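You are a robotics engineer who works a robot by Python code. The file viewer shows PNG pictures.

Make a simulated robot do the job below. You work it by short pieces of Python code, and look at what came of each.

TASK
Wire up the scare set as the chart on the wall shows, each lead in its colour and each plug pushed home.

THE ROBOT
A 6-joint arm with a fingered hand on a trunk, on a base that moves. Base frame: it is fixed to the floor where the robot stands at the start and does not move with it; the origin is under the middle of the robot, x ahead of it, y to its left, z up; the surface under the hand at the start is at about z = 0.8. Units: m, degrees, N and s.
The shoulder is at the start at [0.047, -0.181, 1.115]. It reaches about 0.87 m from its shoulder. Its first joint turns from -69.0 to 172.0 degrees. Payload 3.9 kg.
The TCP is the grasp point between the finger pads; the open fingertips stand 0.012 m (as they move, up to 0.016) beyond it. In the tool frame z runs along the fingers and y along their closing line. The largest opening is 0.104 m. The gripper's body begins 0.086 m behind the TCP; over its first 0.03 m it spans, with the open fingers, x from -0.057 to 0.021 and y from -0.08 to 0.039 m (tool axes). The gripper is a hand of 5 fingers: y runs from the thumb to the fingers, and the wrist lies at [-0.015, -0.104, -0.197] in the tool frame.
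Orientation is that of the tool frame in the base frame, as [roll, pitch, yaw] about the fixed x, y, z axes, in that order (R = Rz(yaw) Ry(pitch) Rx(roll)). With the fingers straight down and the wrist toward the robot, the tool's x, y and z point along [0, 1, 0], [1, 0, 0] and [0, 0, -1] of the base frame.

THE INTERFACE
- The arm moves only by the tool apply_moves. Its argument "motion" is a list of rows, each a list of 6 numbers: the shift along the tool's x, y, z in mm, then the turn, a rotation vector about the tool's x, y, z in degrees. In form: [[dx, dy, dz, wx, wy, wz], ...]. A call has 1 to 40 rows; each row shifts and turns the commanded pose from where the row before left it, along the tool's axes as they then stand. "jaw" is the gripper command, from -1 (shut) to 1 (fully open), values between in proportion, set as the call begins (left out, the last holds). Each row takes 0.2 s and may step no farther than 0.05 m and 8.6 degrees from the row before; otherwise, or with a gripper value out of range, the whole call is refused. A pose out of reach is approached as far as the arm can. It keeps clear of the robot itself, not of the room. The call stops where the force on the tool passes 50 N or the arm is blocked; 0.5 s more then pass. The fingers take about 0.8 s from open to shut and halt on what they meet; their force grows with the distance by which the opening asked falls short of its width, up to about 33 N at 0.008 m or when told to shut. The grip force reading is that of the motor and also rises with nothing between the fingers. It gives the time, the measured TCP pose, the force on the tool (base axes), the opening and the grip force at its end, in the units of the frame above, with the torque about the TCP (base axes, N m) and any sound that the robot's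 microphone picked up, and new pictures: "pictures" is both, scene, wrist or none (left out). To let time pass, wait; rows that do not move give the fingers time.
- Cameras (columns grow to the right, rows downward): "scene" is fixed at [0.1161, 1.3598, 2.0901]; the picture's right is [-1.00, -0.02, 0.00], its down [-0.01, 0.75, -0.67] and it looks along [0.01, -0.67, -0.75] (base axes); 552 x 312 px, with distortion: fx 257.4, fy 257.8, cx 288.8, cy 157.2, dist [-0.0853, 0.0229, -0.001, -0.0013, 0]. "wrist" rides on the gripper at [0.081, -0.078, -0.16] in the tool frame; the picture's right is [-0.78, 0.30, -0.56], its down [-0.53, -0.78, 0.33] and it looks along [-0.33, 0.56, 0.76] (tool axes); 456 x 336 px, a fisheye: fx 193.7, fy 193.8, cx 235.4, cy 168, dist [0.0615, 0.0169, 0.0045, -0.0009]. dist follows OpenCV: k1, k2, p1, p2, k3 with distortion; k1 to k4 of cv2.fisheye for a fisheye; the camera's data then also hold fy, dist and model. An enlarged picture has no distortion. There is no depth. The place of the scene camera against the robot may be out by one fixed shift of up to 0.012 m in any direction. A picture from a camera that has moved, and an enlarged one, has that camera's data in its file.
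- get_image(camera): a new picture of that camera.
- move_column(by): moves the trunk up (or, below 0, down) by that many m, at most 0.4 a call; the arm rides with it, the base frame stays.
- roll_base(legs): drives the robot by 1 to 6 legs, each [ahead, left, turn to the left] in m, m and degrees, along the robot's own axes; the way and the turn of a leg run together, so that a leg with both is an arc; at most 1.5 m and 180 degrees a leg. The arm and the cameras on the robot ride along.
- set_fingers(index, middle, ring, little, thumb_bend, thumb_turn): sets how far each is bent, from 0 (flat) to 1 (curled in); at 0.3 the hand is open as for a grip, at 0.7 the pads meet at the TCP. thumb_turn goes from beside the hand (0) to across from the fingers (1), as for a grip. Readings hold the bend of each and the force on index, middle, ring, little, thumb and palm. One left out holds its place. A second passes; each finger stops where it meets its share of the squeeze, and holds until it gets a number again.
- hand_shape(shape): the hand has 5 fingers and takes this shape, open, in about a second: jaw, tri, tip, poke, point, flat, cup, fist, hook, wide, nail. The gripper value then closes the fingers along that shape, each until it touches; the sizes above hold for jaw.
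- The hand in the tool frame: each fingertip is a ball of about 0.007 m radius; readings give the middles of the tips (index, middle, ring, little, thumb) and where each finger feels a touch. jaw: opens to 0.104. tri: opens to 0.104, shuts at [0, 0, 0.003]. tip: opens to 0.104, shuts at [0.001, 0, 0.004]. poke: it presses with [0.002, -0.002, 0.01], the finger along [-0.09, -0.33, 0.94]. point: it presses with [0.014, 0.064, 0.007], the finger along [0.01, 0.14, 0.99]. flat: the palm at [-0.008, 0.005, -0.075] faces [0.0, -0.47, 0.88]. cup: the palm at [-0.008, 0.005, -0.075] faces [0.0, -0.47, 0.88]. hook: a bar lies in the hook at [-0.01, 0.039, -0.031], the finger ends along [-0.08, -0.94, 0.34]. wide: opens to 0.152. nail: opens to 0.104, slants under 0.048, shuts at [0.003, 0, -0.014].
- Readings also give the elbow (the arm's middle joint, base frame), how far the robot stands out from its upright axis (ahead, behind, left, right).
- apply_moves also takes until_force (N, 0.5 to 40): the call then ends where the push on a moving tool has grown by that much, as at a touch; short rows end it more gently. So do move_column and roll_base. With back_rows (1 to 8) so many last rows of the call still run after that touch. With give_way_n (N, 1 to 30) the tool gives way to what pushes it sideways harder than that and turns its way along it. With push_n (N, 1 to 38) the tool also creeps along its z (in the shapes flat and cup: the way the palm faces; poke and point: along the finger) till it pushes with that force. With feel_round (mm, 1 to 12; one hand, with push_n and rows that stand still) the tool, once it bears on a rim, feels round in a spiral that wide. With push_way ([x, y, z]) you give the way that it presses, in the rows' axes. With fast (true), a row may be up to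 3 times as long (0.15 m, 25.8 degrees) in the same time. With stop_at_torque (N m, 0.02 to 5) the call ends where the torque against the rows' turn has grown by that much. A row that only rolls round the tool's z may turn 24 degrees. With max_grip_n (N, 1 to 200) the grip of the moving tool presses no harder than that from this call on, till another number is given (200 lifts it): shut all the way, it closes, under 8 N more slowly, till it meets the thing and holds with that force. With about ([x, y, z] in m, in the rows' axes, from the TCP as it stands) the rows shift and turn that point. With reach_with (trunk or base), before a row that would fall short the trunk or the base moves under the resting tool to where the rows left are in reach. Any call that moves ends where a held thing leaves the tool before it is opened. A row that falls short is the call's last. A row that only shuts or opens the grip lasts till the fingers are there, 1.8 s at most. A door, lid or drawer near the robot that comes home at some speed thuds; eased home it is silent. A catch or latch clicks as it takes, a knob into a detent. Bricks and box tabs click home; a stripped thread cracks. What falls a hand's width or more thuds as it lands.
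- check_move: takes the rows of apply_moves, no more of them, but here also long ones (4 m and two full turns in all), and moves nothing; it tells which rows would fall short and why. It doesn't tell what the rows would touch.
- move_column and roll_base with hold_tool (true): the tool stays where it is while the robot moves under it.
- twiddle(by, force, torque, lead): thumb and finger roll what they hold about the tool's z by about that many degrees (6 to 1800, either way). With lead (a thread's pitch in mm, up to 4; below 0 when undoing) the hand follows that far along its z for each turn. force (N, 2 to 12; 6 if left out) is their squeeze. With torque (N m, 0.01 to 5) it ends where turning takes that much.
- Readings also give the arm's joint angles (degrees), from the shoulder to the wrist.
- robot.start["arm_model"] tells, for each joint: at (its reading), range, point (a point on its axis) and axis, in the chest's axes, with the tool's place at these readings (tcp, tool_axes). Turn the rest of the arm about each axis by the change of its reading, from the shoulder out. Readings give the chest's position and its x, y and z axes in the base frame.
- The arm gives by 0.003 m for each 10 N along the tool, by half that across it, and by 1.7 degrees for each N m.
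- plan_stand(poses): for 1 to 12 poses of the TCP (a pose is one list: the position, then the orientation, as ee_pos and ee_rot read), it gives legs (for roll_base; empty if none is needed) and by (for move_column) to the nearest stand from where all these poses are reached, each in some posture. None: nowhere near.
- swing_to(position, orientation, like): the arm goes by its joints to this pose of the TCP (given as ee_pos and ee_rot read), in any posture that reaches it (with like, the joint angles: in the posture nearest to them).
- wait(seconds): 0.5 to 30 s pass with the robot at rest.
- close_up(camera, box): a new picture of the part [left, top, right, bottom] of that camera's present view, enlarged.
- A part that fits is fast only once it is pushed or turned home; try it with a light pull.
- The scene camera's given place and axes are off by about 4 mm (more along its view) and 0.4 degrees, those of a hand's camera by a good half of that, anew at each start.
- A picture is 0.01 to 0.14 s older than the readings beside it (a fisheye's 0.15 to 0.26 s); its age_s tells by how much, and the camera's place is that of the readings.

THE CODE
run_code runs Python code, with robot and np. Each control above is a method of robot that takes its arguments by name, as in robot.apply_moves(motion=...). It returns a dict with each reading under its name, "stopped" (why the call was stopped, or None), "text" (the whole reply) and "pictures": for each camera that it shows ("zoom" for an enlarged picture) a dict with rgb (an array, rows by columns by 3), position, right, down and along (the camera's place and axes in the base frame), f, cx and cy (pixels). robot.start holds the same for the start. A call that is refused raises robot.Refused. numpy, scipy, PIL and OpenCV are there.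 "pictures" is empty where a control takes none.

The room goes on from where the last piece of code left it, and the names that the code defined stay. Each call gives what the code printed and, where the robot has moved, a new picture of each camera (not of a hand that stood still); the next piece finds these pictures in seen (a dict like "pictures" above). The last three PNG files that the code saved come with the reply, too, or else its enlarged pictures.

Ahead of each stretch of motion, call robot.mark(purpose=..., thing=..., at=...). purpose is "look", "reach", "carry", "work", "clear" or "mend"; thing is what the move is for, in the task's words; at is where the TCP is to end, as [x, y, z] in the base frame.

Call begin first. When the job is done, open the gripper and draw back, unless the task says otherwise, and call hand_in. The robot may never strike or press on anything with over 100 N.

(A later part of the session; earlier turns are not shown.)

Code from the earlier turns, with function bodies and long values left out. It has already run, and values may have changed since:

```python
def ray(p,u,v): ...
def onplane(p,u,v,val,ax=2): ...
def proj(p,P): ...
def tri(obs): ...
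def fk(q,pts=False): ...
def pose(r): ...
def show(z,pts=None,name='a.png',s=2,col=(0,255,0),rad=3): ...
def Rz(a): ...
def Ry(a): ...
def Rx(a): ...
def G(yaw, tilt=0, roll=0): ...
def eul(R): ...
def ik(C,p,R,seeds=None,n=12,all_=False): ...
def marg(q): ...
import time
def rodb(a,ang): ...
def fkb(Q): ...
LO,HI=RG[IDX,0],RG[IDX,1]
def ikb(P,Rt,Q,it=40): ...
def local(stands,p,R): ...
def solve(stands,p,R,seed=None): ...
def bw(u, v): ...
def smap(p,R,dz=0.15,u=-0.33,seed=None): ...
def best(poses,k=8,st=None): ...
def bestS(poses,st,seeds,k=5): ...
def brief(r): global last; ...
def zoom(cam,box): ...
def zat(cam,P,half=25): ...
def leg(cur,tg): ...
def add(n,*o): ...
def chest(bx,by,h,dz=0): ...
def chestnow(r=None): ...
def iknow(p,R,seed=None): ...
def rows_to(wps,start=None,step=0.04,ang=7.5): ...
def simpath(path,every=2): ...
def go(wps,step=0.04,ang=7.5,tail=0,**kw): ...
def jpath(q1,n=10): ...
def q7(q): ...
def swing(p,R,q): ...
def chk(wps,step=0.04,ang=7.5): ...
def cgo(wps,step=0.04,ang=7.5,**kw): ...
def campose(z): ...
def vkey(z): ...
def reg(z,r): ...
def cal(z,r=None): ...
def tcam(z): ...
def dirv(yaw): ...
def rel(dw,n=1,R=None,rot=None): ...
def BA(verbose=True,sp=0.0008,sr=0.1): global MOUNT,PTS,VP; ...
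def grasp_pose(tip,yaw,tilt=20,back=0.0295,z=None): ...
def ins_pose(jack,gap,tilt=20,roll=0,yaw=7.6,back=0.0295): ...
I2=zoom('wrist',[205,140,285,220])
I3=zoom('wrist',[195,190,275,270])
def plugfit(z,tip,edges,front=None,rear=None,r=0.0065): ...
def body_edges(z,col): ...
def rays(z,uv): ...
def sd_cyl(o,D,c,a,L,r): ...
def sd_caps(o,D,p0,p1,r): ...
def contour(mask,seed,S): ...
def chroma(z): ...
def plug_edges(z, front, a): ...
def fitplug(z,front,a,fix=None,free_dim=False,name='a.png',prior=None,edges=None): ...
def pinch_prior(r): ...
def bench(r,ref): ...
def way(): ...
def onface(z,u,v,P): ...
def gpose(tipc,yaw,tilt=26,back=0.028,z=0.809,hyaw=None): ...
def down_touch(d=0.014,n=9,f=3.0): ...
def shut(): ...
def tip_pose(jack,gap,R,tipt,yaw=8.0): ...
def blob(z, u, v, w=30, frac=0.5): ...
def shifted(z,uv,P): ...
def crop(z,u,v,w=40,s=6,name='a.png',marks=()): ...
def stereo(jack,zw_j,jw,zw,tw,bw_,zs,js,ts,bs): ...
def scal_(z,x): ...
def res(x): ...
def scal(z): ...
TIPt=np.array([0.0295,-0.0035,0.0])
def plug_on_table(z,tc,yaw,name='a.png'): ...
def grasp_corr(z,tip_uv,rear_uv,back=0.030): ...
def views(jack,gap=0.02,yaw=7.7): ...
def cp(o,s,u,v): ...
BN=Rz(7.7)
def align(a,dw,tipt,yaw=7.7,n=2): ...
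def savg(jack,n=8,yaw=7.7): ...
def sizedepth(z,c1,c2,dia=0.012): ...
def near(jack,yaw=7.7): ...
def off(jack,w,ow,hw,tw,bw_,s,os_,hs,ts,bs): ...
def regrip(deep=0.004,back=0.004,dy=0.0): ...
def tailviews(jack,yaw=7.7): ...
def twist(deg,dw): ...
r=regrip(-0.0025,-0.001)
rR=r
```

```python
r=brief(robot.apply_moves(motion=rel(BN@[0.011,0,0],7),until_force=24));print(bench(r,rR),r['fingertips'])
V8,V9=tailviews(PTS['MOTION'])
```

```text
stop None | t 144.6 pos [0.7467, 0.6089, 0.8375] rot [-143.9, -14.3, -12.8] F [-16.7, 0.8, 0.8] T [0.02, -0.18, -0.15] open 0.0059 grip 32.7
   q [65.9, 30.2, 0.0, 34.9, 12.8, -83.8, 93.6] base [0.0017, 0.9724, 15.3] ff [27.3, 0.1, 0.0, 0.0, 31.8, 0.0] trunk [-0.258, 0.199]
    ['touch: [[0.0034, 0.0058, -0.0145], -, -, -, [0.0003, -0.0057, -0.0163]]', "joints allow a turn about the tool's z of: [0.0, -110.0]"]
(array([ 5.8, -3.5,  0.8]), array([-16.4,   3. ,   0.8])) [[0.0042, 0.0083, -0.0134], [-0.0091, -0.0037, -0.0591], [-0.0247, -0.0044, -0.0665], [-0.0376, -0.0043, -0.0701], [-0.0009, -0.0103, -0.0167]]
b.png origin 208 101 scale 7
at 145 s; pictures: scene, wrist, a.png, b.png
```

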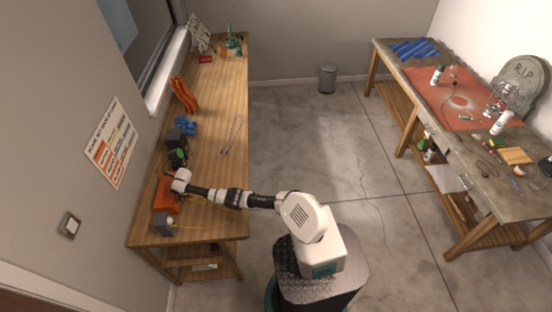

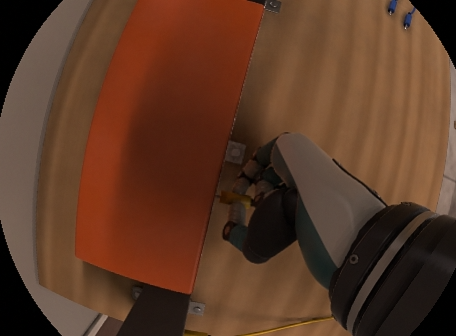

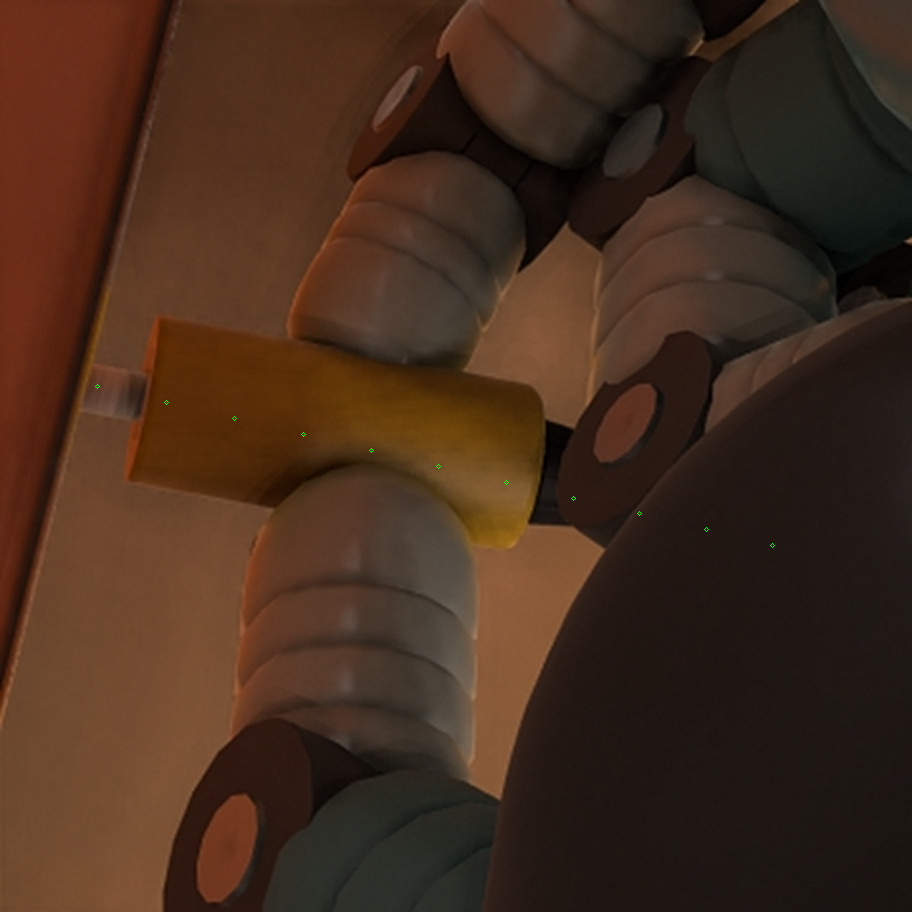

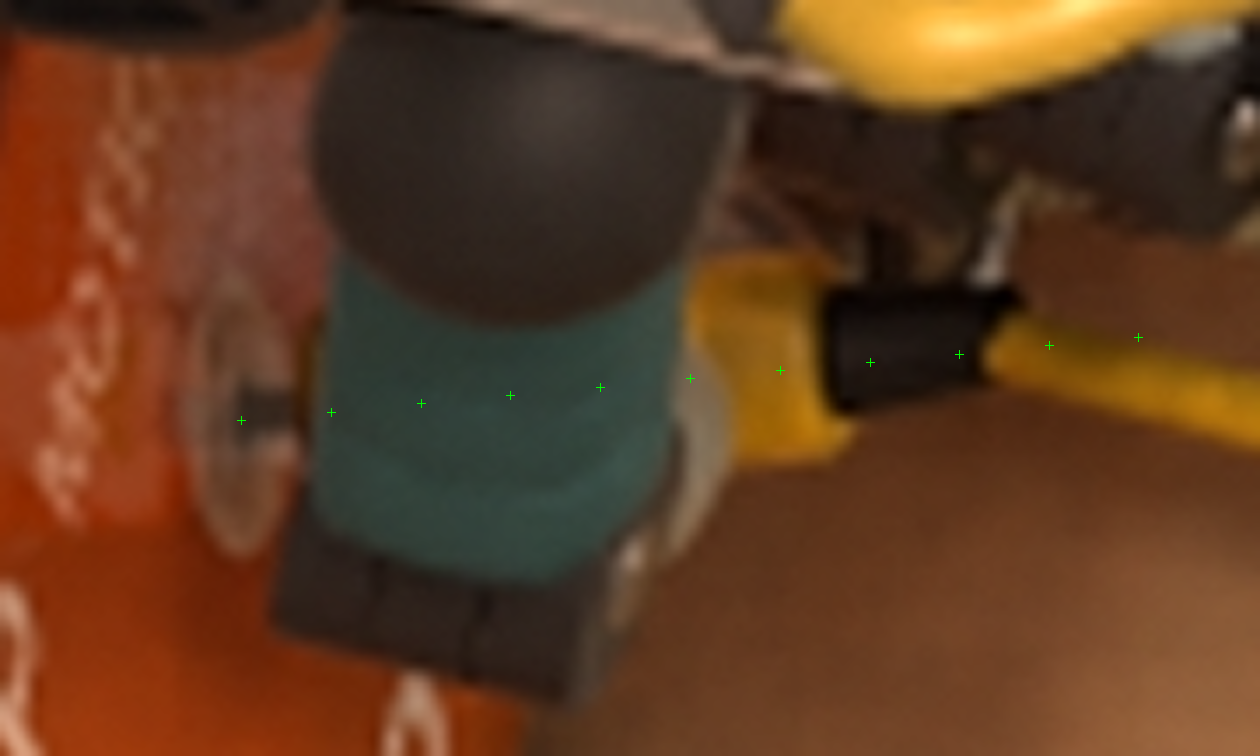

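```python
r=brief(robot.apply_moves(motion=rel(BN@[0.002,0.0027,0.0012],2)+rel(BN@[0.005,0.0008,0],4),until_force=14));print(bench(r,rR),r['fingertips'])
V8,V9=tailviews(PTS['MOTION'])
```

```text
stop None | t 146.1 pos [0.7533, 0.6122, 0.8362] rot [-144.0, -14.1, -12.9] F [-18.2, -3.2, -0.1] T [0.07, -0.16, -0.24] open 0.0063 grip 32.7
   q [69.4, 29.4, 0.0, 29.0, 10.9, -81.2, 92.9] base [0.0018, 0.9724, 15.3] ff [30.0, 0.0, 0.1, 0.0, 31.4, 0.0] trunk [-0.258, 0.199]
    ['touch: [[0.0031, 0.0059, -0.0148], -, -, -, [-0.0004, -0.005, -0.0166]]', "joints allow a turn about the tool's z of: [0.0, -110.0]", 'heard: snap']
(array([12.8, -1.1, -0.5]), array([-18.5,  -0.7,  -0.1])) [[0.0043, 0.0097, -0.0127], [-0.0091, -0.0037, -0.0591], [-0.0247, -0.0041, -0.0656], [-0.0376, -0.0043, -0.0701], [-0.001, -0.0095, -0.0181]]
b.png origin 208 101 scale 7
at 146 s; pictures: scene, wrist, a.png, b.png
```

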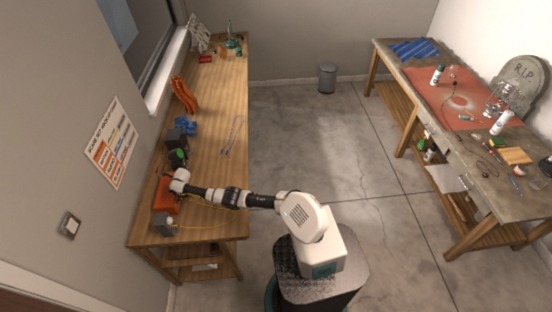

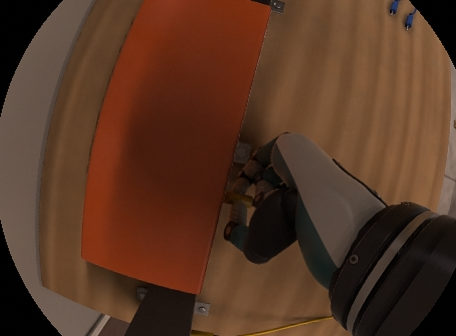

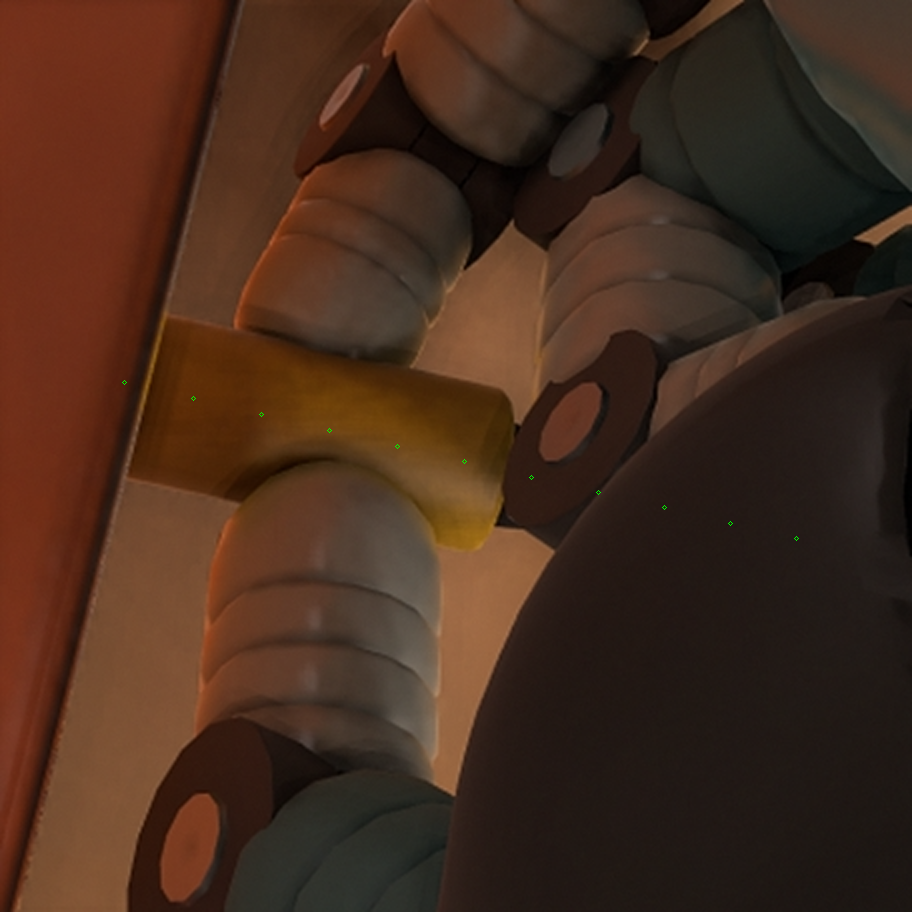

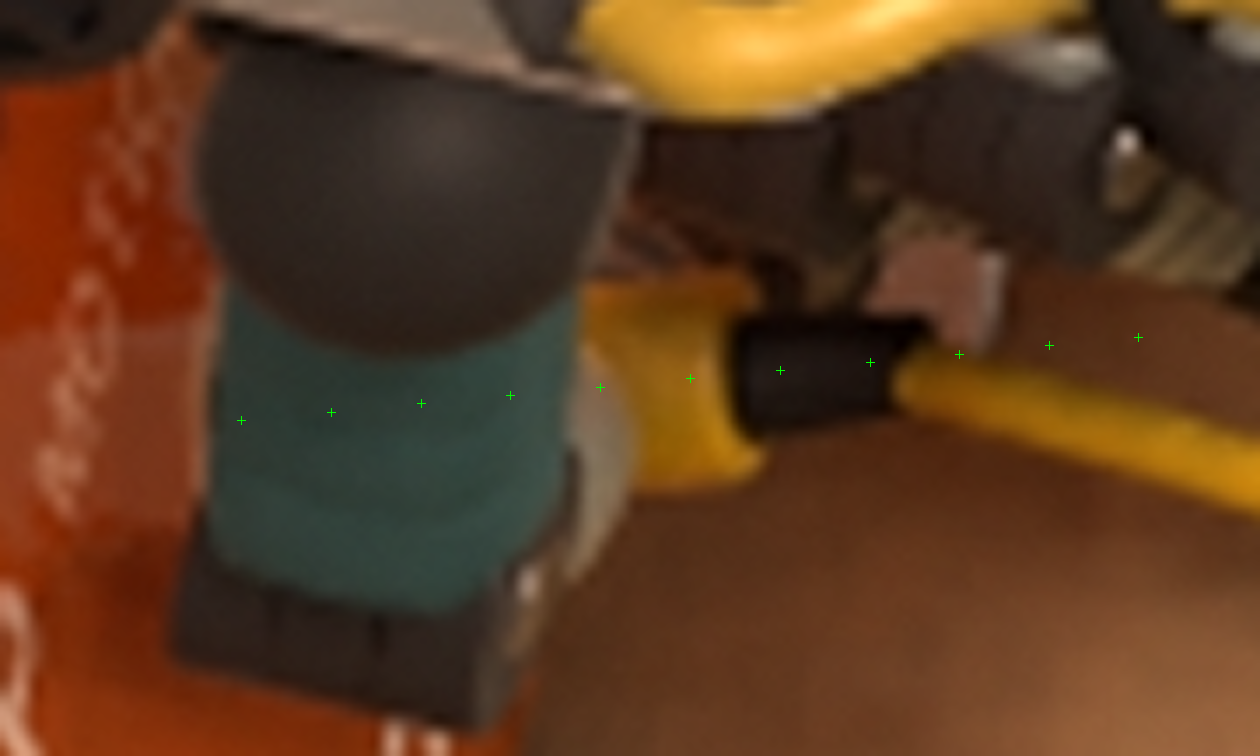

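```python
robot.mark(purpose='work',thing='yellow plug in MOTION jack, light pull',at=(np.array(last['ee_pos'])+BN@[-0.004,0,0]).tolist())
r=brief(robot.apply_moves(motion=rel(BN@[-0.0115,-0.003,0],4)+[[0]*6]*2));print(bench(r,rR),r['fingertips'])
V8=zat('wrist',PTS['MOTION']-0.02*dirv(7.7),34)
```

```text
stop None | t 147.4 pos [0.7495, 0.6116, 0.8373] rot [-143.8, -14.5, -12.4] F [4.0, -1.6, 0.0] T [0.04, 0.07, 0.0] open 0.0058 grip 33.0
   q [64.3, 30.4, 0.0, 38.3, 13.7, -85.3, 94.2] base [0.0021, 0.9724, 15.4] ff [32.0, 0.0, 0.0, 0.0, 30.2, 0.0] trunk [-0.258, 0.199]
    ['mean force: [2.79, -2.19, 0.27]', 'touch: [[0.0029, 0.0062, -0.0135], -, -, -, [0.0011, -0.0051, -0.0162]]', "joints allow a turn about the tool's z of: [0.0, -110.0]"]
(array([ 8.9, -1.2,  0.6]), array([ 3.7, -2.1,  0. ])) [[0.0043, 0.0097, -0.0127], [-0.0091, -0.0037, -0.0591], [-0.0247, -0.0041, -0.0656], [-0.0376, -0.0043, -0.0701], [0.0008, -0.0103, -0.0175]]
at 147 s; pictures: scene, wrist, 421_zoom.png
```

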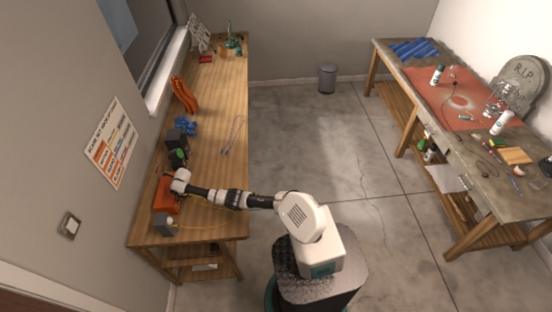

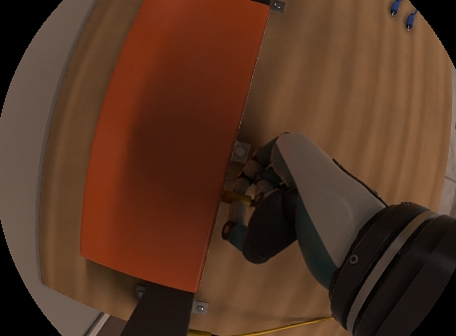

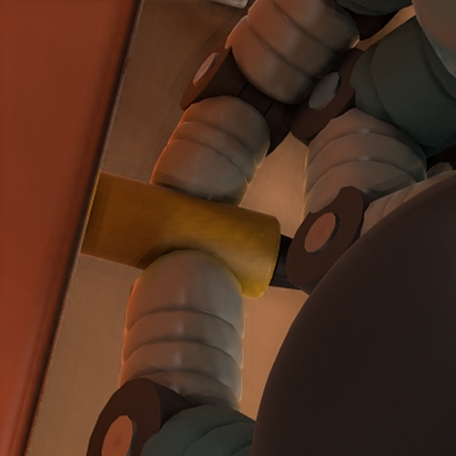

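```python
def release(to):
    brief(robot.apply_moves(motion=[[0]*6],jaw=-0.58))
    p,R=pose(last)
    return cgo([(p+R@[-0.002,0,-0.02],R,0.012)]+to,step=0.03)
robot.mark(purpose='clear',thing='yellow plug in MOTION jack',at=[0.66,0.56,0.90])
r=release([([0.66,0.56,0.90],G(12,26,15))]);rY=r
Y1=zat('wrist',PTS['MOTION']-0.014*dirv(7.7),36);Y2=zat('scene',[0.58,0.2,0.806],25)
print('thumb IP',onplane(tcam(I3),152,255,0.0115,0),'index DIP',onplane(tcam(I2),223,155,0.010,0))
```

```text
stop None | t 149.2 pos [0.7476, 0.6109, 0.8378] rot [-143.8, -14.6, -12.4] F [0.4, -0.1, 0.0] T [-0.01, 0.01, 0.02] open 0.0233 grip 0.1
   q [64.4, 30.4, 0.0, 38.2, 13.7, -85.2, 94.0] base [0.0018, 0.9724, 15.3] ff [0.1, 0.9, 0.1, 0.1, 0.1, 0.1] trunk [-0.258, 0.199]
    ['mean force: [1.24, -0.6, -0.38]', 'touch: [-, [-0.0118, 0.0027, -0.024], -, -, -]', "joints allow a turn about the tool's z of: [0.0, -110.0]"]
stop None | t 151.1 pos [0.6595, 0.5611, 0.9016] rot [-163.4, -24.9, 4.6] F [0.4, -0.5, -0.6] T [0.0, 0.0, 0.0] open 0.0226 grip 0.1
   q [30.4, 48.2, 0.0, 91.4, 23.4, -94.4, 99.8] base [0.0019, 0.9724, 15.4] ff [0.1, 0.0, 0.1, 0.1, 0.1, 0.0] trunk [-0.258, 0.199]
    ["joints allow a turn about the tool's z of: [40.0, -40.0]"]
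   err mm [-0.5  1.1  1.6] deg [-0.01  0.15 -0.21]
thumb IP [ 0.0115 -0.0418 -0.0265] index DIP [ 0.01    0.0308 -0.0224]
at 151 s; pictures: scene, wrist, 427_zoom.png, 429_zoom.png
```

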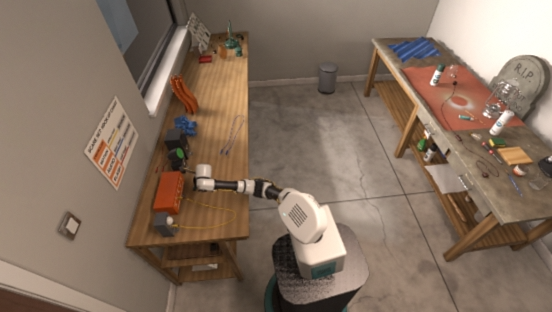

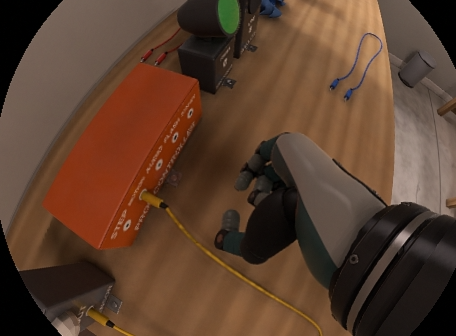

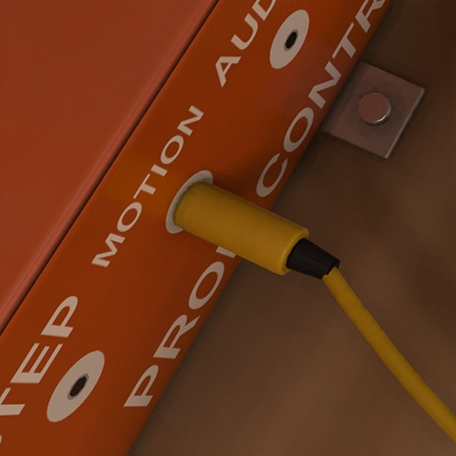

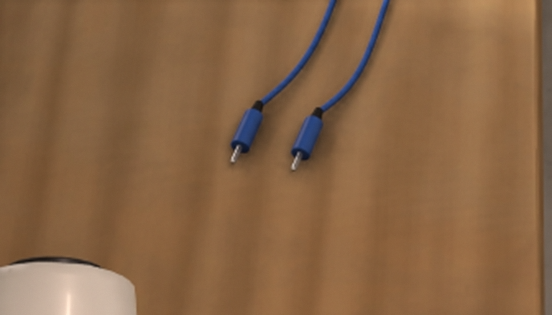

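```python
Y3=zat('wrist',[0.98,0.35,0.806],26);Y4=zoom('wrist',[170,0,262,92])
reg(Y1,rY);add('STEP',(Y1,*blob(Y1,77,386,50)));add('AUDIO',(Y1,*blob(Y1,290,39,38)));add('ctltab',(Y1,375,106))
def pathfeas(st,keyposes,seed,step=0.04,ang=8):
    # follow straight rows through keyposes for all stands at once; returns min joint margin and min singular value
    rows,path=rows_to(keyposes[1:],start=keyposes[0][:2],step=step,ang=ang);path=[keyposes[0][:2]]+path
    Cs=np.array([chest(*s) for s in st]);Q=np.tile(np.array(seed,float),(len(st),1));mm=np.full(len(st),999.);sv=np.full(len(st),9.);Q0=None
    for k,(p,R) in enumerate(path):
        P=np.einsum('nji,nj->ni',Cs[:,:3,:3],p-Cs[:,:3,3]);Rt=Cs[:,:3,:3].transpose(0,2,1)@R
        Qn,e,_=ikb(P,Rt,Q,40 if k==0 else 8)
        m=np.minimum(Qn-LO,HI-Qn).min(1);m[e>1.5e-3]=-1
        if k>0: m[np.abs(Qn-Q).max(1)>22]=-1
        Q=Qn;mm=np.minimum(mm,m)
        pp,RR,Ps,As=fkb(Q);Jm=np.concatenate([np.cross(As,pp[:,None]-Ps),0.3*As],2);sv=np.minimum(sv,np.linalg.svd(Jm,compute_uv=False)[:,-1])
        if k==0: Q0=Q.copy()
    return mm,sv,Q0,Q
def rank(st,res,k=8):
    mm=np.min([r[0] for r in res],0);sv=np.min([r[1] for r in res],0);sc=np.minimum(mm/20,sv/0.05);sc[mm<0]=-1
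    for i in np.argsort(-sc)[:k]: print(st[i].round(3),mm[i].round(0),sv[i].round(3),[(r[2][i].round(0).tolist(),r[3][i].round(0).tolist()) for r in res])
gBb=gpose(PTS['bBtip'],81.7);gAb=gpose(PTS['bAtip'],81.9)
def insk(jack,roll,tilt=26):
    R=G(7.7,tilt,roll);return [(tip_pose(jack,0.035,R,TIPt,7.7),R),(tip_pose(jack,-0.025,R,TIPt,7.7),R)]
st4=np.array([(*bw(u,v),h,dz) for u in(-0.32,-0.38,-0.44) for v in np.arange(0.3,1.0,0.05) for h in range(-20,51,10) for dz in (0,0.05,0.1,0.15)])
kB=[gBb,(gBb[0]+[0,0,0.03],gBb[1]),(np.array([0.60,0.42,0.85]),G(45,26,15))]+insk(PTS['AUDIO'],35)
kA=[gAb,(gAb[0]+[0,0,0.03],gAb[1])]+insk(PTS['spk'],35)
t0=time.time()
rB_=pathfeas(st4,kB,[30,50,75,60,-70,20]);rA_=pathfeas(st4,kA,[30,50,75,60,-70,20])
print('both');rank(st4,[rB_,rA_]);print('B');rank(st4,[rB_],5);print('A');rank(st4,[rA_],5);print(time.time()-t0)
```

```text
both
[ 0.066  0.404 30.     0.15 ] 14.0 0.025 [([-38.0, 49.0, 107.0, 6.0, -27.0, 88.0], [54.0, -5.0, 26.0, -18.0, -65.0, 137.0]), ([-30.0, 49.0, 103.0, 18.0, -29.0, 76.0], [33.0, 30.0, 54.0, 18.0, -72.0, 112.0])]
[ 0.066  0.404 20.     0.1  ] 4.0 0.04 [([-23.0, 45.0, 117.0, 23.0, -43.0, 64.0], [61.0, -15.0, 26.0, -21.0, -69.0, 134.0]), ([-14.0, 43.0, 111.0, 29.0, -46.0, 56.0], [46.0, 19.0, 55.0, 9.0, -79.0, 107.0])]
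[-0.118  0.884 40.     0.   ] -1.0 0.0 [([-22.0, 72.0, 3.0, 143.0, -71.0, -27.0], [-60.0, 124.0, 31.0, 161.0, -46.0, 86.0]), ([-39.0, 77.0, 26.0, 162.0, -53.0, -20.0], [37.0, 71.0, 22.0, 60.0, -60.0, 77.0])]
[-0.118  0.884 40.     0.05 ] -1.0 0.0 [([-36.0, 70.0, 24.0, 161.0, -64.0, -17.0], [-62.0, 124.0, 38.0, 158.0, -37.0, 88.0]), ([-31.0, 70.0, 28.0, 153.0, -64.0, -11.0], [37.0, 64.0, 19.0, 59.0, -65.0, 71.0])]
[-0.118  0.884 40.     0.1  ] -1.0 0.001 [([-33.0, 67.0, 27.0, 155.0, -65.0, -15.0], [59.0, 47.0, 13.0, 28.0, -62.0, 82.0]), ([-1.0, 63.0, 5.0, 127.0, -81.0, -15.0], [35.0, 60.0, 17.0, 60.0, -65.0, 69.0])]
[-0.118  0.884 40.     0.15 ] -1.0 0.0 [([-30.0, 63.0, 29.0, 150.0, -65.0, -15.0], [42.0, 45.0, 27.0, 33.0, -62.0, 89.0]), ([5.0, 60.0, 2.0, 122.0, -85.0, -21.0], [33.0, 56.0, 13.0, 59.0, -65.0, 66.0])]
[-0.118  0.884 50.     0.   ] -1.0 0.0 [([-31.0, 65.0, 2.0, 146.0, -94.0, -31.0], [-66.0, 115.0, 9.0, 164.0, -54.0, 72.0]), ([-33.0, 65.0, 2.0, 145.0, -88.0, -26.0], [-12.0, 81.0, 19.0, 101.0, -44.0, 85.0])]
[-0.118  0.884 50.     0.05 ] -1.0 0.0 [([-42.0, 62.0, 2.0, 149.0, -82.0, -30.0], [170.0, 92.0, 2.0, -104.0, -71.0, 108.0]), ([-61.0, 65.0, 25.0, 164.0, -68.0, -20.0], [-5.0, 73.0, 16.0, 93.0, -50.0, 83.0])]
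B
[ 0.033  0.652 10.     0.1  ] 20.0 0.056 [([-4.0, 60.0, 81.0, 83.0, -39.0, 8.0], [55.0, -2.0, 40.0, -7.0, -73.0, 110.0])]
[0.02  0.751 0.    0.05 ] 20.0 0.04 [([38.0, 48.0, 53.0, 74.0, -67.0, -16.0], [69.0, -3.0, 30.0, -4.0, -72.0, 100.0])]
[-0.033  0.694 10.     0.   ] 16.0 0.041 [([16.0, 67.0, 74.0, 89.0, -53.0, 5.0], [75.0, 3.0, 32.0, -3.0, -78.0, 105.0])]
[0.027 0.702 0.    0.05 ] 15.0 0.052 [([25.0, 49.0, 72.0, 73.0, -62.0, -2.0], [66.0, -7.0, 35.0, -8.0, -75.0, 104.0])]
[ 0.04   0.603 10.     0.1  ] 14.0 0.055 [([-8.0, 58.0, 92.0, 70.0, -37.0, 22.0], [56.0, -7.0, 39.0, -11.0, -73.0, 114.0])]
A
[ 0.073  0.355 30.     0.15 ] 33.0 0.08 [([-24.0, 38.0, 106.0, 15.0, -39.0, 68.0], [33.0, 25.0, 57.0, 12.0, -74.0, 115.0])]
[ 0.079  0.305 30.     0.15 ] 31.0 0.089 [([-18.0, 27.0, 108.0, 11.0, -47.0, 61.0], [35.0, 19.0, 58.0, 7.0, -75.0, 118.0])]
[ 0.086  0.256 30.     0.15 ] 31.0 0.091 [([-13.0, 16.0, 108.0, 5.0, -52.0, 55.0], [37.0, 14.0, 56.0, 1.0, -76.0, 121.0])]
[ 0.066  0.404 20.     0.1  ] 27.0 0.071 [([-14.0, 43.0, 111.0, 29.0, -46.0, 56.0], [46.0, 19.0, 55.0, 9.0, -79.0, 107.0])]
[ 0.086  0.256 40.     0.15 ] 27.0 0.086 [([-26.0, 30.0, 111.0, -0.0, -46.0, 80.0], [24.0, 27.0, 70.0, 12.0, -80.0, 129.0])]
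7.90843653678894
at 151 s; pictures: 432_zoom.png, 433_zoom.png
```

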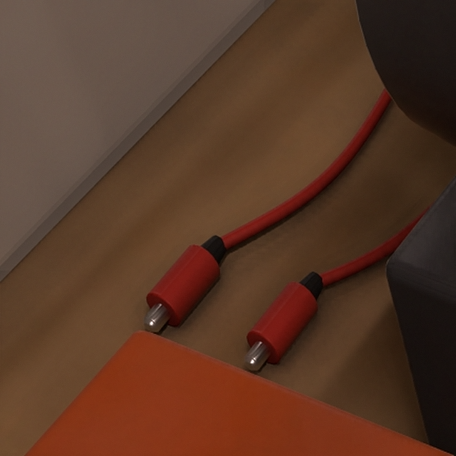

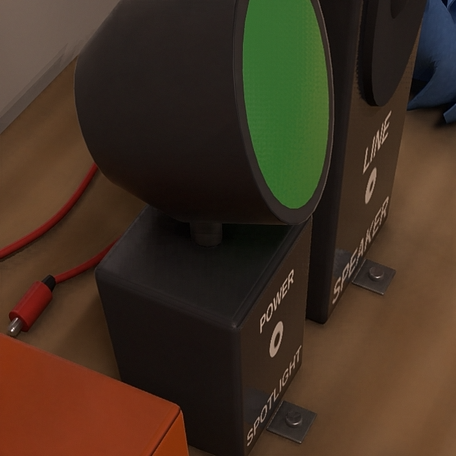

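```python
st5=np.array([(*bw(u,v),h,dz) for u in(-0.32,-0.34,-0.36) for v in np.arange(0.62,0.82,0.025) for h in range(0,21,4) for dz in (0.033,0.06,0.085,0.11)])
def insk(jack,roll,tilt=26):
    R=G(7.7,tilt,roll);R2=G(3,tilt-5,roll);return [(tip_pose(jack,0.035,R,TIPt,7.7),R),(tip_pose(jack,0.003,R2,TIPt,7.7),R2),(tip_pose(jack,-0.024,R2,TIPt,7.7),R2)]
kB=[(gBb[0]+[0,0,0.05],gBb[1]),gBb,(gBb[0]+[0,0,0.03],gBb[1]),(np.array([0.58,0.42,0.85]),G(50,26,15))]+insk(PTS['AUDIO'],35)
rB_=pathfeas(st5,kB,[30,50,75,60,-70,20]);rank(st5,[rB_],8)
```

```text
[0.031 0.672 8.    0.085] 20.0 0.05 [([-3.0, 69.0, 85.0, 89.0, -42.0, 11.0], [62.0, -2.0, 34.0, -7.0, -77.0, 110.0])]
[0.027 0.697 4.    0.06 ] 19.0 0.048 [([13.0, 62.0, 81.0, 83.0, -55.0, 7.0], [66.0, -4.0, 34.0, -7.0, -79.0, 107.0])]
[0.027 0.697 8.    0.085] 23.0 0.046 [([3.0, 67.0, 79.0, 92.0, -46.0, 4.0], [62.0, 0.0, 33.0, -5.0, -76.0, 108.0])]
[0.021 0.746 4.    0.033] 18.0 0.05 [([23.0, 64.0, 70.0, 88.0, -62.0, -2.0], [67.0, 1.0, 40.0, -3.0, -84.0, 103.0])]
[0.021 0.746 8.    0.06 ] 22.0 0.044 [([13.0, 68.0, 67.0, 97.0, -55.0, -6.0], [63.0, 5.0, 39.0, -1.0, -81.0, 104.0])]
[0.034 0.647 8.    0.085] 17.0 0.048 [([-7.0, 70.0, 91.0, 85.0, -38.0, 18.0], [61.0, -5.0, 35.0, -9.0, -77.0, 112.0])]
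[0.001 0.744 8.    0.033] 19.0 0.043 [([19.0, 68.0, 67.0, 93.0, -58.0, -3.0], [70.0, 5.0, 34.0, -2.0, -81.0, 103.0])]
[0.024 0.722 4.    0.06 ] 21.0 0.043 [([19.0, 61.0, 73.0, 84.0, -59.0, 0.0], [67.0, -2.0, 32.0, -5.0, -77.0, 105.0])]
at 151 s; pictures: none, as the robot has not moved
```

```python
robot.mark(purpose='reach',thing='blue lead plug',at=gBb[0].tolist())
r=brief(robot.move_column(by=0.037))
r=brief(robot.roll_base(legs=[leg(last['robot x, y, heading'],[0.027,0.70,6])]));rZ=r
ZA=zat('wrist',[0.58,0.205,0.806],32);ZB=zat('wrist',PTS['spk'],28);ZC=zat('wrist',PTS['spot']+[0,0,0.03],50)
c=PTS['bBtip']-0.030*dirv(81.7)
gp,gR=gpose(PTS['bBtip'],81.7,back=0.030);gp=gp+gR@[0,-0.006,0]
wps=[(gp+[0,0,0.05],gR),(gp+[0,0,0.016],gR,0.02)]
rows,path=rows_to(wps);simpath(path,2);print(robot.check_move(motion=rows)['text'])
```

```text
stop None | t 152.2 pos [0.6588, 0.5609, 0.9372] rot [-163.2, -24.9, 4.4] F [0.2, 1.0, -0.5] T [0.01, 0.0, 0.01] open 0.0226 grip 0.1
   q [30.7, 46.0, 0.0, 89.2, 21.2, -94.5, 98.0] base [0.0019, 0.9724, 15.4] ff [0.0, 0.0, 0.0, 0.1, 0.0, 0.0] trunk [-0.295, 0.162]
stop None | t 154.8 pos [0.6079, 0.1833, 0.9394] rot [-163.3, -24.9, -5.1] F [0.3, -0.1, -0.1] T [-0.01, -0.03, 0.02] open 0.0226 grip 0.1
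   q [30.7, 46.0, 0.0, 89.4, 21.1, -94.7, 98.1] base [0.0269, 0.6946, 5.7] ff [0.0, 0.1, 0.0, 0.0, 0.1, 0.0] trunk [-0.294, 0.163]
0 [0.603 0.185 0.931] [ 26.  50.  91.  27. -88.  95.] 0.0 elbow z 1.0
2 [0.593 0.19  0.913] [ 14.  58.  95.  38. -74.  89.] 0.0 elbow z 1.023
4 [0.583 0.194 0.896] [  4.  66.  95.  49. -58.  79.] 0.0 elbow z 1.055
6 [0.573 0.199 0.879] [ -2.  71.  94.  61. -45.  61.] 0.0 elbow z 1.078
8 [0.563 0.203 0.862] [ -1.  71.  89.  76. -42.  35.] 0.0 elbow z 1.079
10 [0.553 0.207 0.844] [  4.  68.  83.  89. -47.   8.] 0.0 elbow z 1.064
12 [0.553 0.207 0.81 ] [  7.  62.  79.  86. -49.   3.] 0.0 elbow z 1.035
every row is in reach
fingertips at the last pose, as now bent (base frame): [[0.57, 0.199, 0.822], [0.545, 0.179, 0.847], [0.539, 0.16, 0.848], [0.536, 0.147, 0.848], [0.534, 0.204, 0.823]]
at 155 s; pictures: scene, wrist, 437_zoom.png, 439_zoom.png, 441_zoom.png
```

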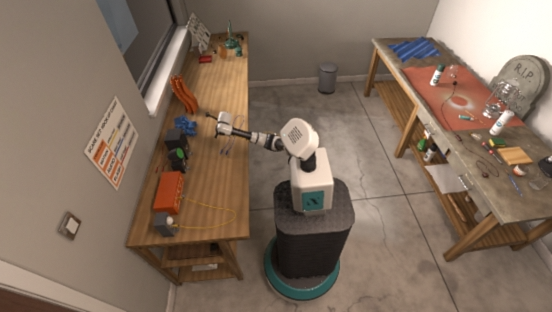

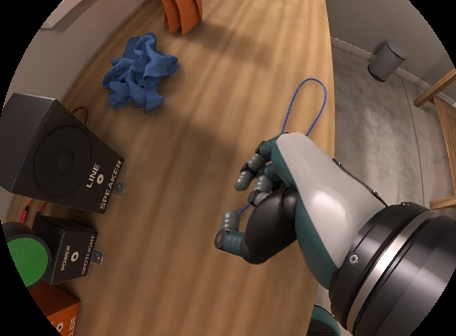

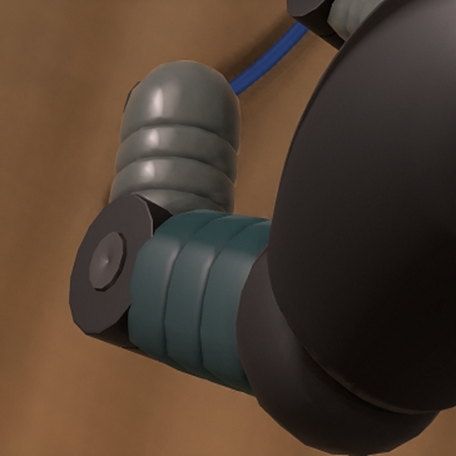

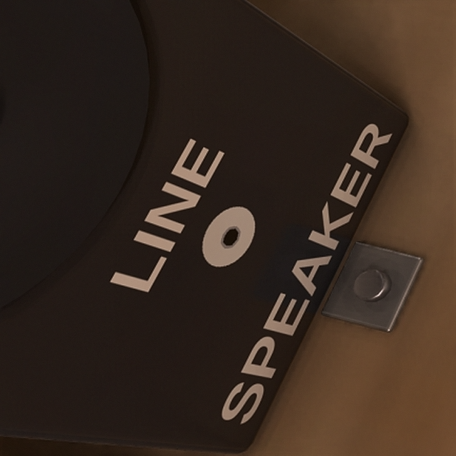

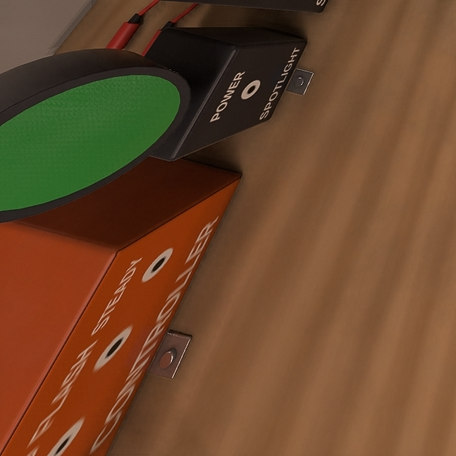

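```python
ZD=zoom('wrist',[0,95,125,220]);ZE=zat('wrist',[1.0,0.13,0.803],30)
reg(ZB,rZ);add('spk',(ZB,*blob(ZB,229,237,42)));add('spktab',(ZB,370,284));add('spot',(ZC,*blob(ZC,250,90,16)),(Y4,*blob(Y4,276,339,24)));add('spottab',(ZC,299,81),(Y4,293,416));add('spk',(Y4,*blob(Y4,370,186,22)));add('spktab',(Y4,376,272))
BA(['spk','spot','AUDIO','FLASH','bAtip','bBtip'])
robot.mark(purpose='reach',thing='blue lead plug',at=gp.tolist())
r=cgo(wps,jaw=-0.6,tail=1);print(r['fingertips'])
T1=zat('wrist',PTS['bBtip']-0.018*dirv(81.7)+[0.012,0,0],42)
```

```text
mount [-2.17  1.35  0.18 -0.24  0.16 -0.18] +- [0.54 0.54 0.69 0.08 0.06 0.07] rms 0.8 worst [('spottab', 5, 3.4), ('spot', 5, 2.1), ('yAtip', 1, 2.0)]
spk [0.8145 0.218  0.8512] [0.6 0.6 1. ]
spot [0.7973 0.3466 0.8515] [0.5 0.6 0.9]
AUDIO [0.7689 0.5594 0.851 ] [0.5 0.5 0.8]
FLASH [0.7748 0.5149 0.8511] [0.5 0.6 0.8]
bAtip [0.6002 0.2274 0.8079] [0.5 0.7 1. ]
bBtip [0.5615 0.2326 0.8077] [0.5 0.7 1. ]
stop None | t 158.6 pos [0.5511, 0.2055, 0.8083] rot [-179.8, -25.9, 81.8] F [-0.3, 0.0, -0.5] T [0.0, 0.04, 0.0] open 0.0218 grip 0.1
   q [5.3, 63.1, 0.0, 80.0, 86.4, -47.9, 4.2] base [0.0269, 0.6946, 5.7] ff [0.0, 0.1, 0.0, 0.0, 0.0, 0.0] trunk [-0.294, 0.163]
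    ["joints allow a turn about the tool's z of: [120.0, -40.0]"]
   err mm [-1.7 -2.  -2.1] deg [-0.07  0.19  0.19]
[[0.0033, 0.018, -0.0141], [-0.0083, -0.0043, -0.0471], [-0.0251, -0.0073, -0.0559], [-0.037, -0.0076, -0.0621], [0.0021, -0.0196, -0.0155]]
at 159 s; pictures: scene, wrist, 444_zoom.png, 446_zoom.png, 450_zoom.png
```

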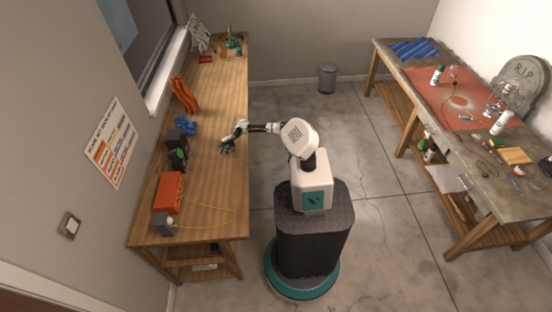

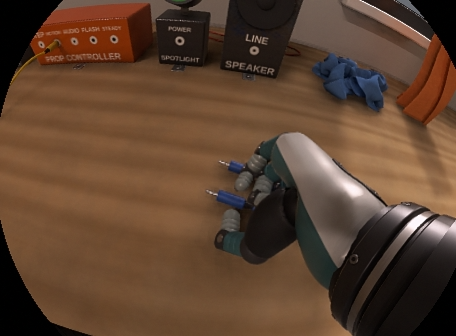

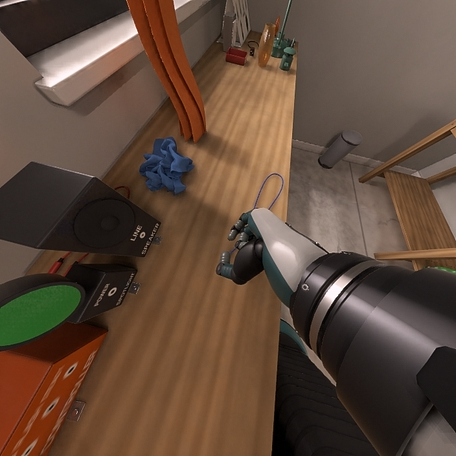

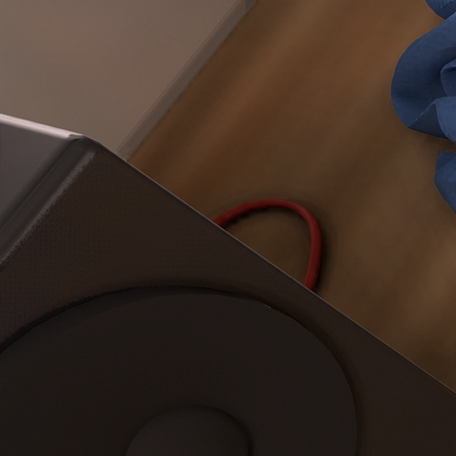

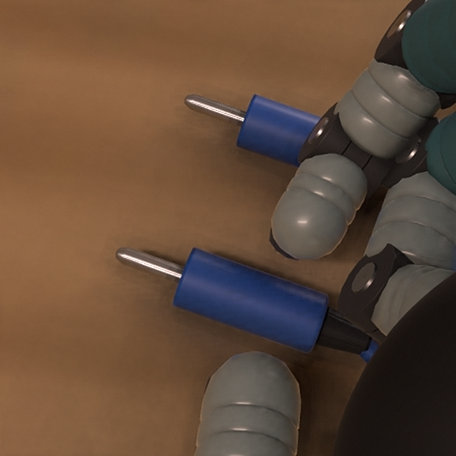

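```python
rT=last
T3=zat('wrist',PTS['spk'],24);T4=zat('wrist',PTS['spot']+[0,0,0.04],38);T5=zat('wrist',PTS['FLASH'],28)
reg(T1,rT)
for n,z,w in (('spk',T3,48),('spot',T4,34),('FLASH',T5,30),('AUDIO',T5,28),('STEADY',T5,34)):
    u,v=proj(cal(z),PTS[n]);c_=blob(z,u,v,w);print(n,np.round([u,v],1),c_)
    if np.hypot(*(c_-[u,v]))<16: add(n,(z,*c_))
add('bBtip',(T1,122,255));add('bAtip',(T1,190,101))
BA(['spk','spot','AUDIO','FLASH','bAtip','bBtip'])
d=grasp_corr(T1,(117,253),(318,322));d2=grasp_corr(T1,(186,100),(300,138))
```

```text
spk [204.3 248.7] [205.8602 251.7157]
spot [249.5 276.4] [250.6241 279.4974]
FLASH [263.6 272.3] [264.81   274.8624]
AUDIO [137.4 247.6] [137.9159 249.4442]
STEADY [386.7 296.6] [386.0686 298.5541]
mount [-2.23  1.47  0.24 -0.23  0.16 -0.16] +- [0.52 0.51 0.68 0.07 0.06 0.06] rms 0.79 worst [('spottab', 5, 3.5), ('spot', 5, 2.1), ('yAtip', 1, 2.0)]
spk [0.8145 0.2177 0.8509] [0.6 0.5 0.9]
spot [0.7974 0.3463 0.851 ] [0.5 0.5 0.8]
AUDIO [0.7688 0.5593 0.8508] [0.4 0.5 0.8]
FLASH [0.7748 0.5147 0.8508] [0.4 0.5 0.8]
bAtip [0.6    0.2272 0.8076] [0.5 0.5 0.9]
bBtip [0.5613 0.2324 0.8074] [0.5 0.5 0.9]
tip [0.5622 0.2336 0.806 ] len 0.0413 yaw 83.0 hand yaw 82.0 corr [  8.4   2.  -17.2]
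tip [0.6011 0.2282 0.806 ] len 0.026 yaw 83.3 hand yaw 82.0 corr [ 47.5  -3.4 -17.2]
at 159 s; pictures: 453_zoom.png, 455_zoom.png, 457_zoom.png
```

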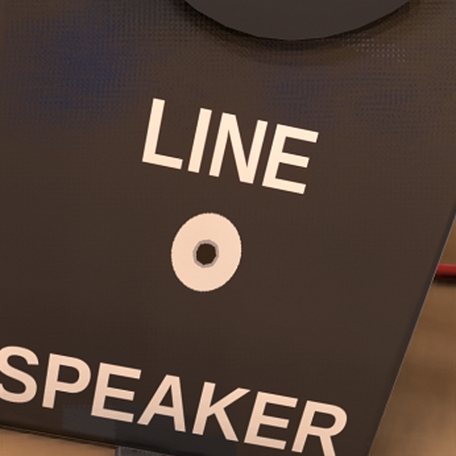

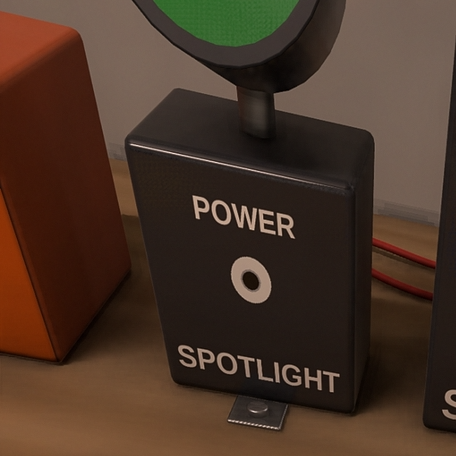

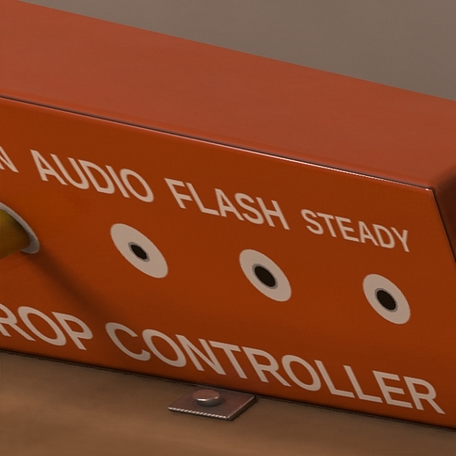

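```python
r=brief(robot.apply_moves(motion=rel([0.0033,0.0025,-0.006],1)+rel([0,0,-0.015],9),until_force=3));print(r['fingertips'])
T2=zat('wrist',PTS['bBtip']-0.018*dirv(81.7)+[0.012,0,0],42)
```

```text
stop stopped in row 9: the force on the tool changed by as much as was asked; the commanded pose now lies on the row's line, as far along as the tool got | t 161.1 pos [0.555, 0.2076, 0.7938] rot [-179.7, -25.9, 81.8] F [0.2, -0.2, 1.8] T [0.02, 0.01, -0.04] open 0.0205 grip 0.2
   q [7.7, 59.8, 0.0, 77.8, 83.8, -49.3, 2.6] base [0.0269, 0.6946, 5.7] ff [0.5, 0.0, 0.0, 0.0, 1.0, 0.0] trunk [-0.294, 0.163]
    ['touch: [[-0.0029, 0.0214, -0.0077], -, -, -, [-0.0029, -0.0214, -0.0075]]', "joints allow a turn about the tool's z of: [120.0, -40.0]"]
[[0.0034, 0.0175, -0.0133], [-0.0087, -0.0039, -0.0473], [-0.0251, -0.0073, -0.0559], [-0.037, -0.0076, -0.0621], [0.0024, -0.0177, -0.0158]]
at 161 s; pictures: scene, wrist, 460_zoom.png
```

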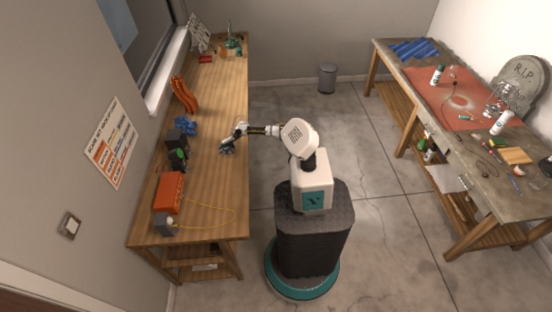

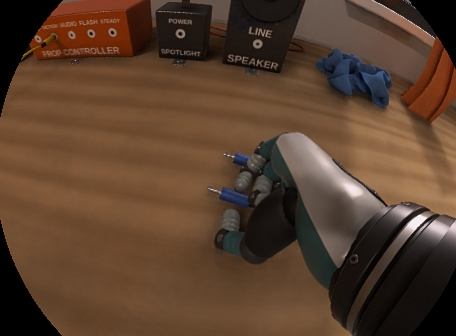

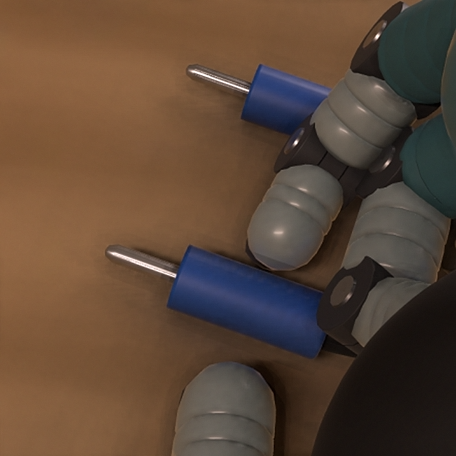

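```python
def pinch_up():
    r=shut();assert r['opening']>0.004,'missed'
    dn=(pose(last)[1].T@np.array([0,0,-1.])).tolist()
    r=brief(robot.apply_moves(motion=[[0]*6]*2,jaw=-1,max_grip_n=20,push_n=5,push_way=dn));print(r['fingertips'])
    assert r['opening']>0.003,'slipped'
pinch_up()
p,R=pose(last)
TIPt=np.array([0.0302,-0.0036,0.0002])
RM=G(7.7,26,35);pM=tip_pose(PTS['AUDIO'],0.015,RM,TIPt,7.7)
wps=[(p+[0,0,0.016],R,0.008),([0.545,0.27,0.835],G(80,26,3)),([0.57,0.44,0.85],G(50,26,15)),(pM-0.03*dirv(7.7),RM),(pM,RM,0.015)]
robot.mark(purpose='carry',thing='blue lead plug',at=pM.tolist())
r=cgo(wps,step=0.03,ang=6,tail=1);print(r['fingertips']);rU=r
def far(jack,gap=0.015,yaw=7.7):
    w=zat('wrist',jack-(gap*0.5+0.008)*dirv(yaw),33);s=savg(jack,6,yaw)
    u,v=proj(cal(w),jack);jw=blob(w,u,v,62);crop(w,u+115,v+35,145,4,'a.png',[jw])
    u,v=proj(scal(s),jack);js=blob(s,u,v,26);crop(s,u+80,v,100,6,'b.png',[js]);print(jw,js);return w,s,jw,js
U1,U2,jw,js=far(PTS['AUDIO'])
```

```text
stop None | t 162.4 pos [0.5547, 0.208, 0.7928] rot [-179.8, -25.9, 81.8] F [1.0, -0.4, 3.9] T [0.02, -0.01, -0.02] open 0.0085 grip 5.0
   q [7.8, 59.6, 0.0, 77.5, 83.8, -49.3, 2.3] base [0.0269, 0.6946, 5.7] ff [5.3, 0.0, 0.1, 0.1, 3.7, 0.0] trunk [-0.294, 0.163]
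    ['mean force: [0.54, 0.14, 3.38]', 'touch: [[0.001, 0.0084, -0.0124], -, -, -, [0.0022, -0.0079, -0.0132]]', "joints allow a turn about the tool's z of: [120.0, -40.0]"]
[[0.0039, 0.0108, -0.0136], [-0.0095, -0.0043, -0.05], [-0.0253, -0.007, -0.0598], [-0.0363, -0.0076, -0.0649], [0.0026, -0.0127, -0.016]]
stop None | t 163.3 pos [0.5548, 0.2078, 0.7926] rot [-179.9, -25.9, 82.0] F [0.1, 0.5, 4.4] T [-0.02, -0.05, 0.01] open 0.0065 grip 19.9
   q [8.0, 59.5, 0.0, 77.3, 83.8, -49.3, 2.1] base [0.0269, 0.6946, 5.7] ff [20.8, 0.0, 0.0, 0.0, 17.5, 0.1] trunk [-0.294, 0.163]
    ['mean force: [0.75, 0.1, 4.13]', 'touch: [[0.0029, 0.0053, -0.0107], -, -, -, [0.0041, -0.0072, -0.0117]]', "joints allow a turn about the tool's z of: [120.0, -40.0]"]
[[0.0035, 0.0088, -0.0145], [-0.0079, -0.002, -0.0584], [-0.0246, -0.0044, -0.0638], [-0.0368, -0.0063, -0.0697], [0.0033, -0.0121, -0.0159]]
stop None | t 168.1 pos [0.7279, 0.5576, 0.8381] rot [-141.9, -21.2, -8.2] F [0.5, 0.1, 0.6] T [-0.01, -0.01, 0.0] open 0.0054 grip 9.1
   q [48.8, -2.6, 0.0, 62.6, -6.5, -86.5, 104.5] base [0.0269, 0.6946, 5.7] ff [7.4, 0.0, 0.1, 0.0, 7.1, 0.0] trunk [-0.294, 0.163]
    ['touch: [[0.0027, 0.0047, -0.0107], -, -, -, [0.0042, -0.007, -0.0126]]', "joints allow a turn about the tool's z of: [40.0, -160.0]"]
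   err mm [ 1.5 -0.6  0. ] deg [ 0.14 -0.18 -0.21]
[[0.0035, 0.0088, -0.0145], [-0.0081, -0.0023, -0.0584], [-0.0262, -0.0042, -0.0663], [-0.0369, -0.005, -0.0708], [0.0046, -0.0117, -0.0153]]
a.png origin 90 137 scale 4
b.png origin 225 92 scale 6
[122.3565 193.3479] [245.8093 152.169 ]
at 168 s; pictures: scene, wrist, a.png, b.png
```

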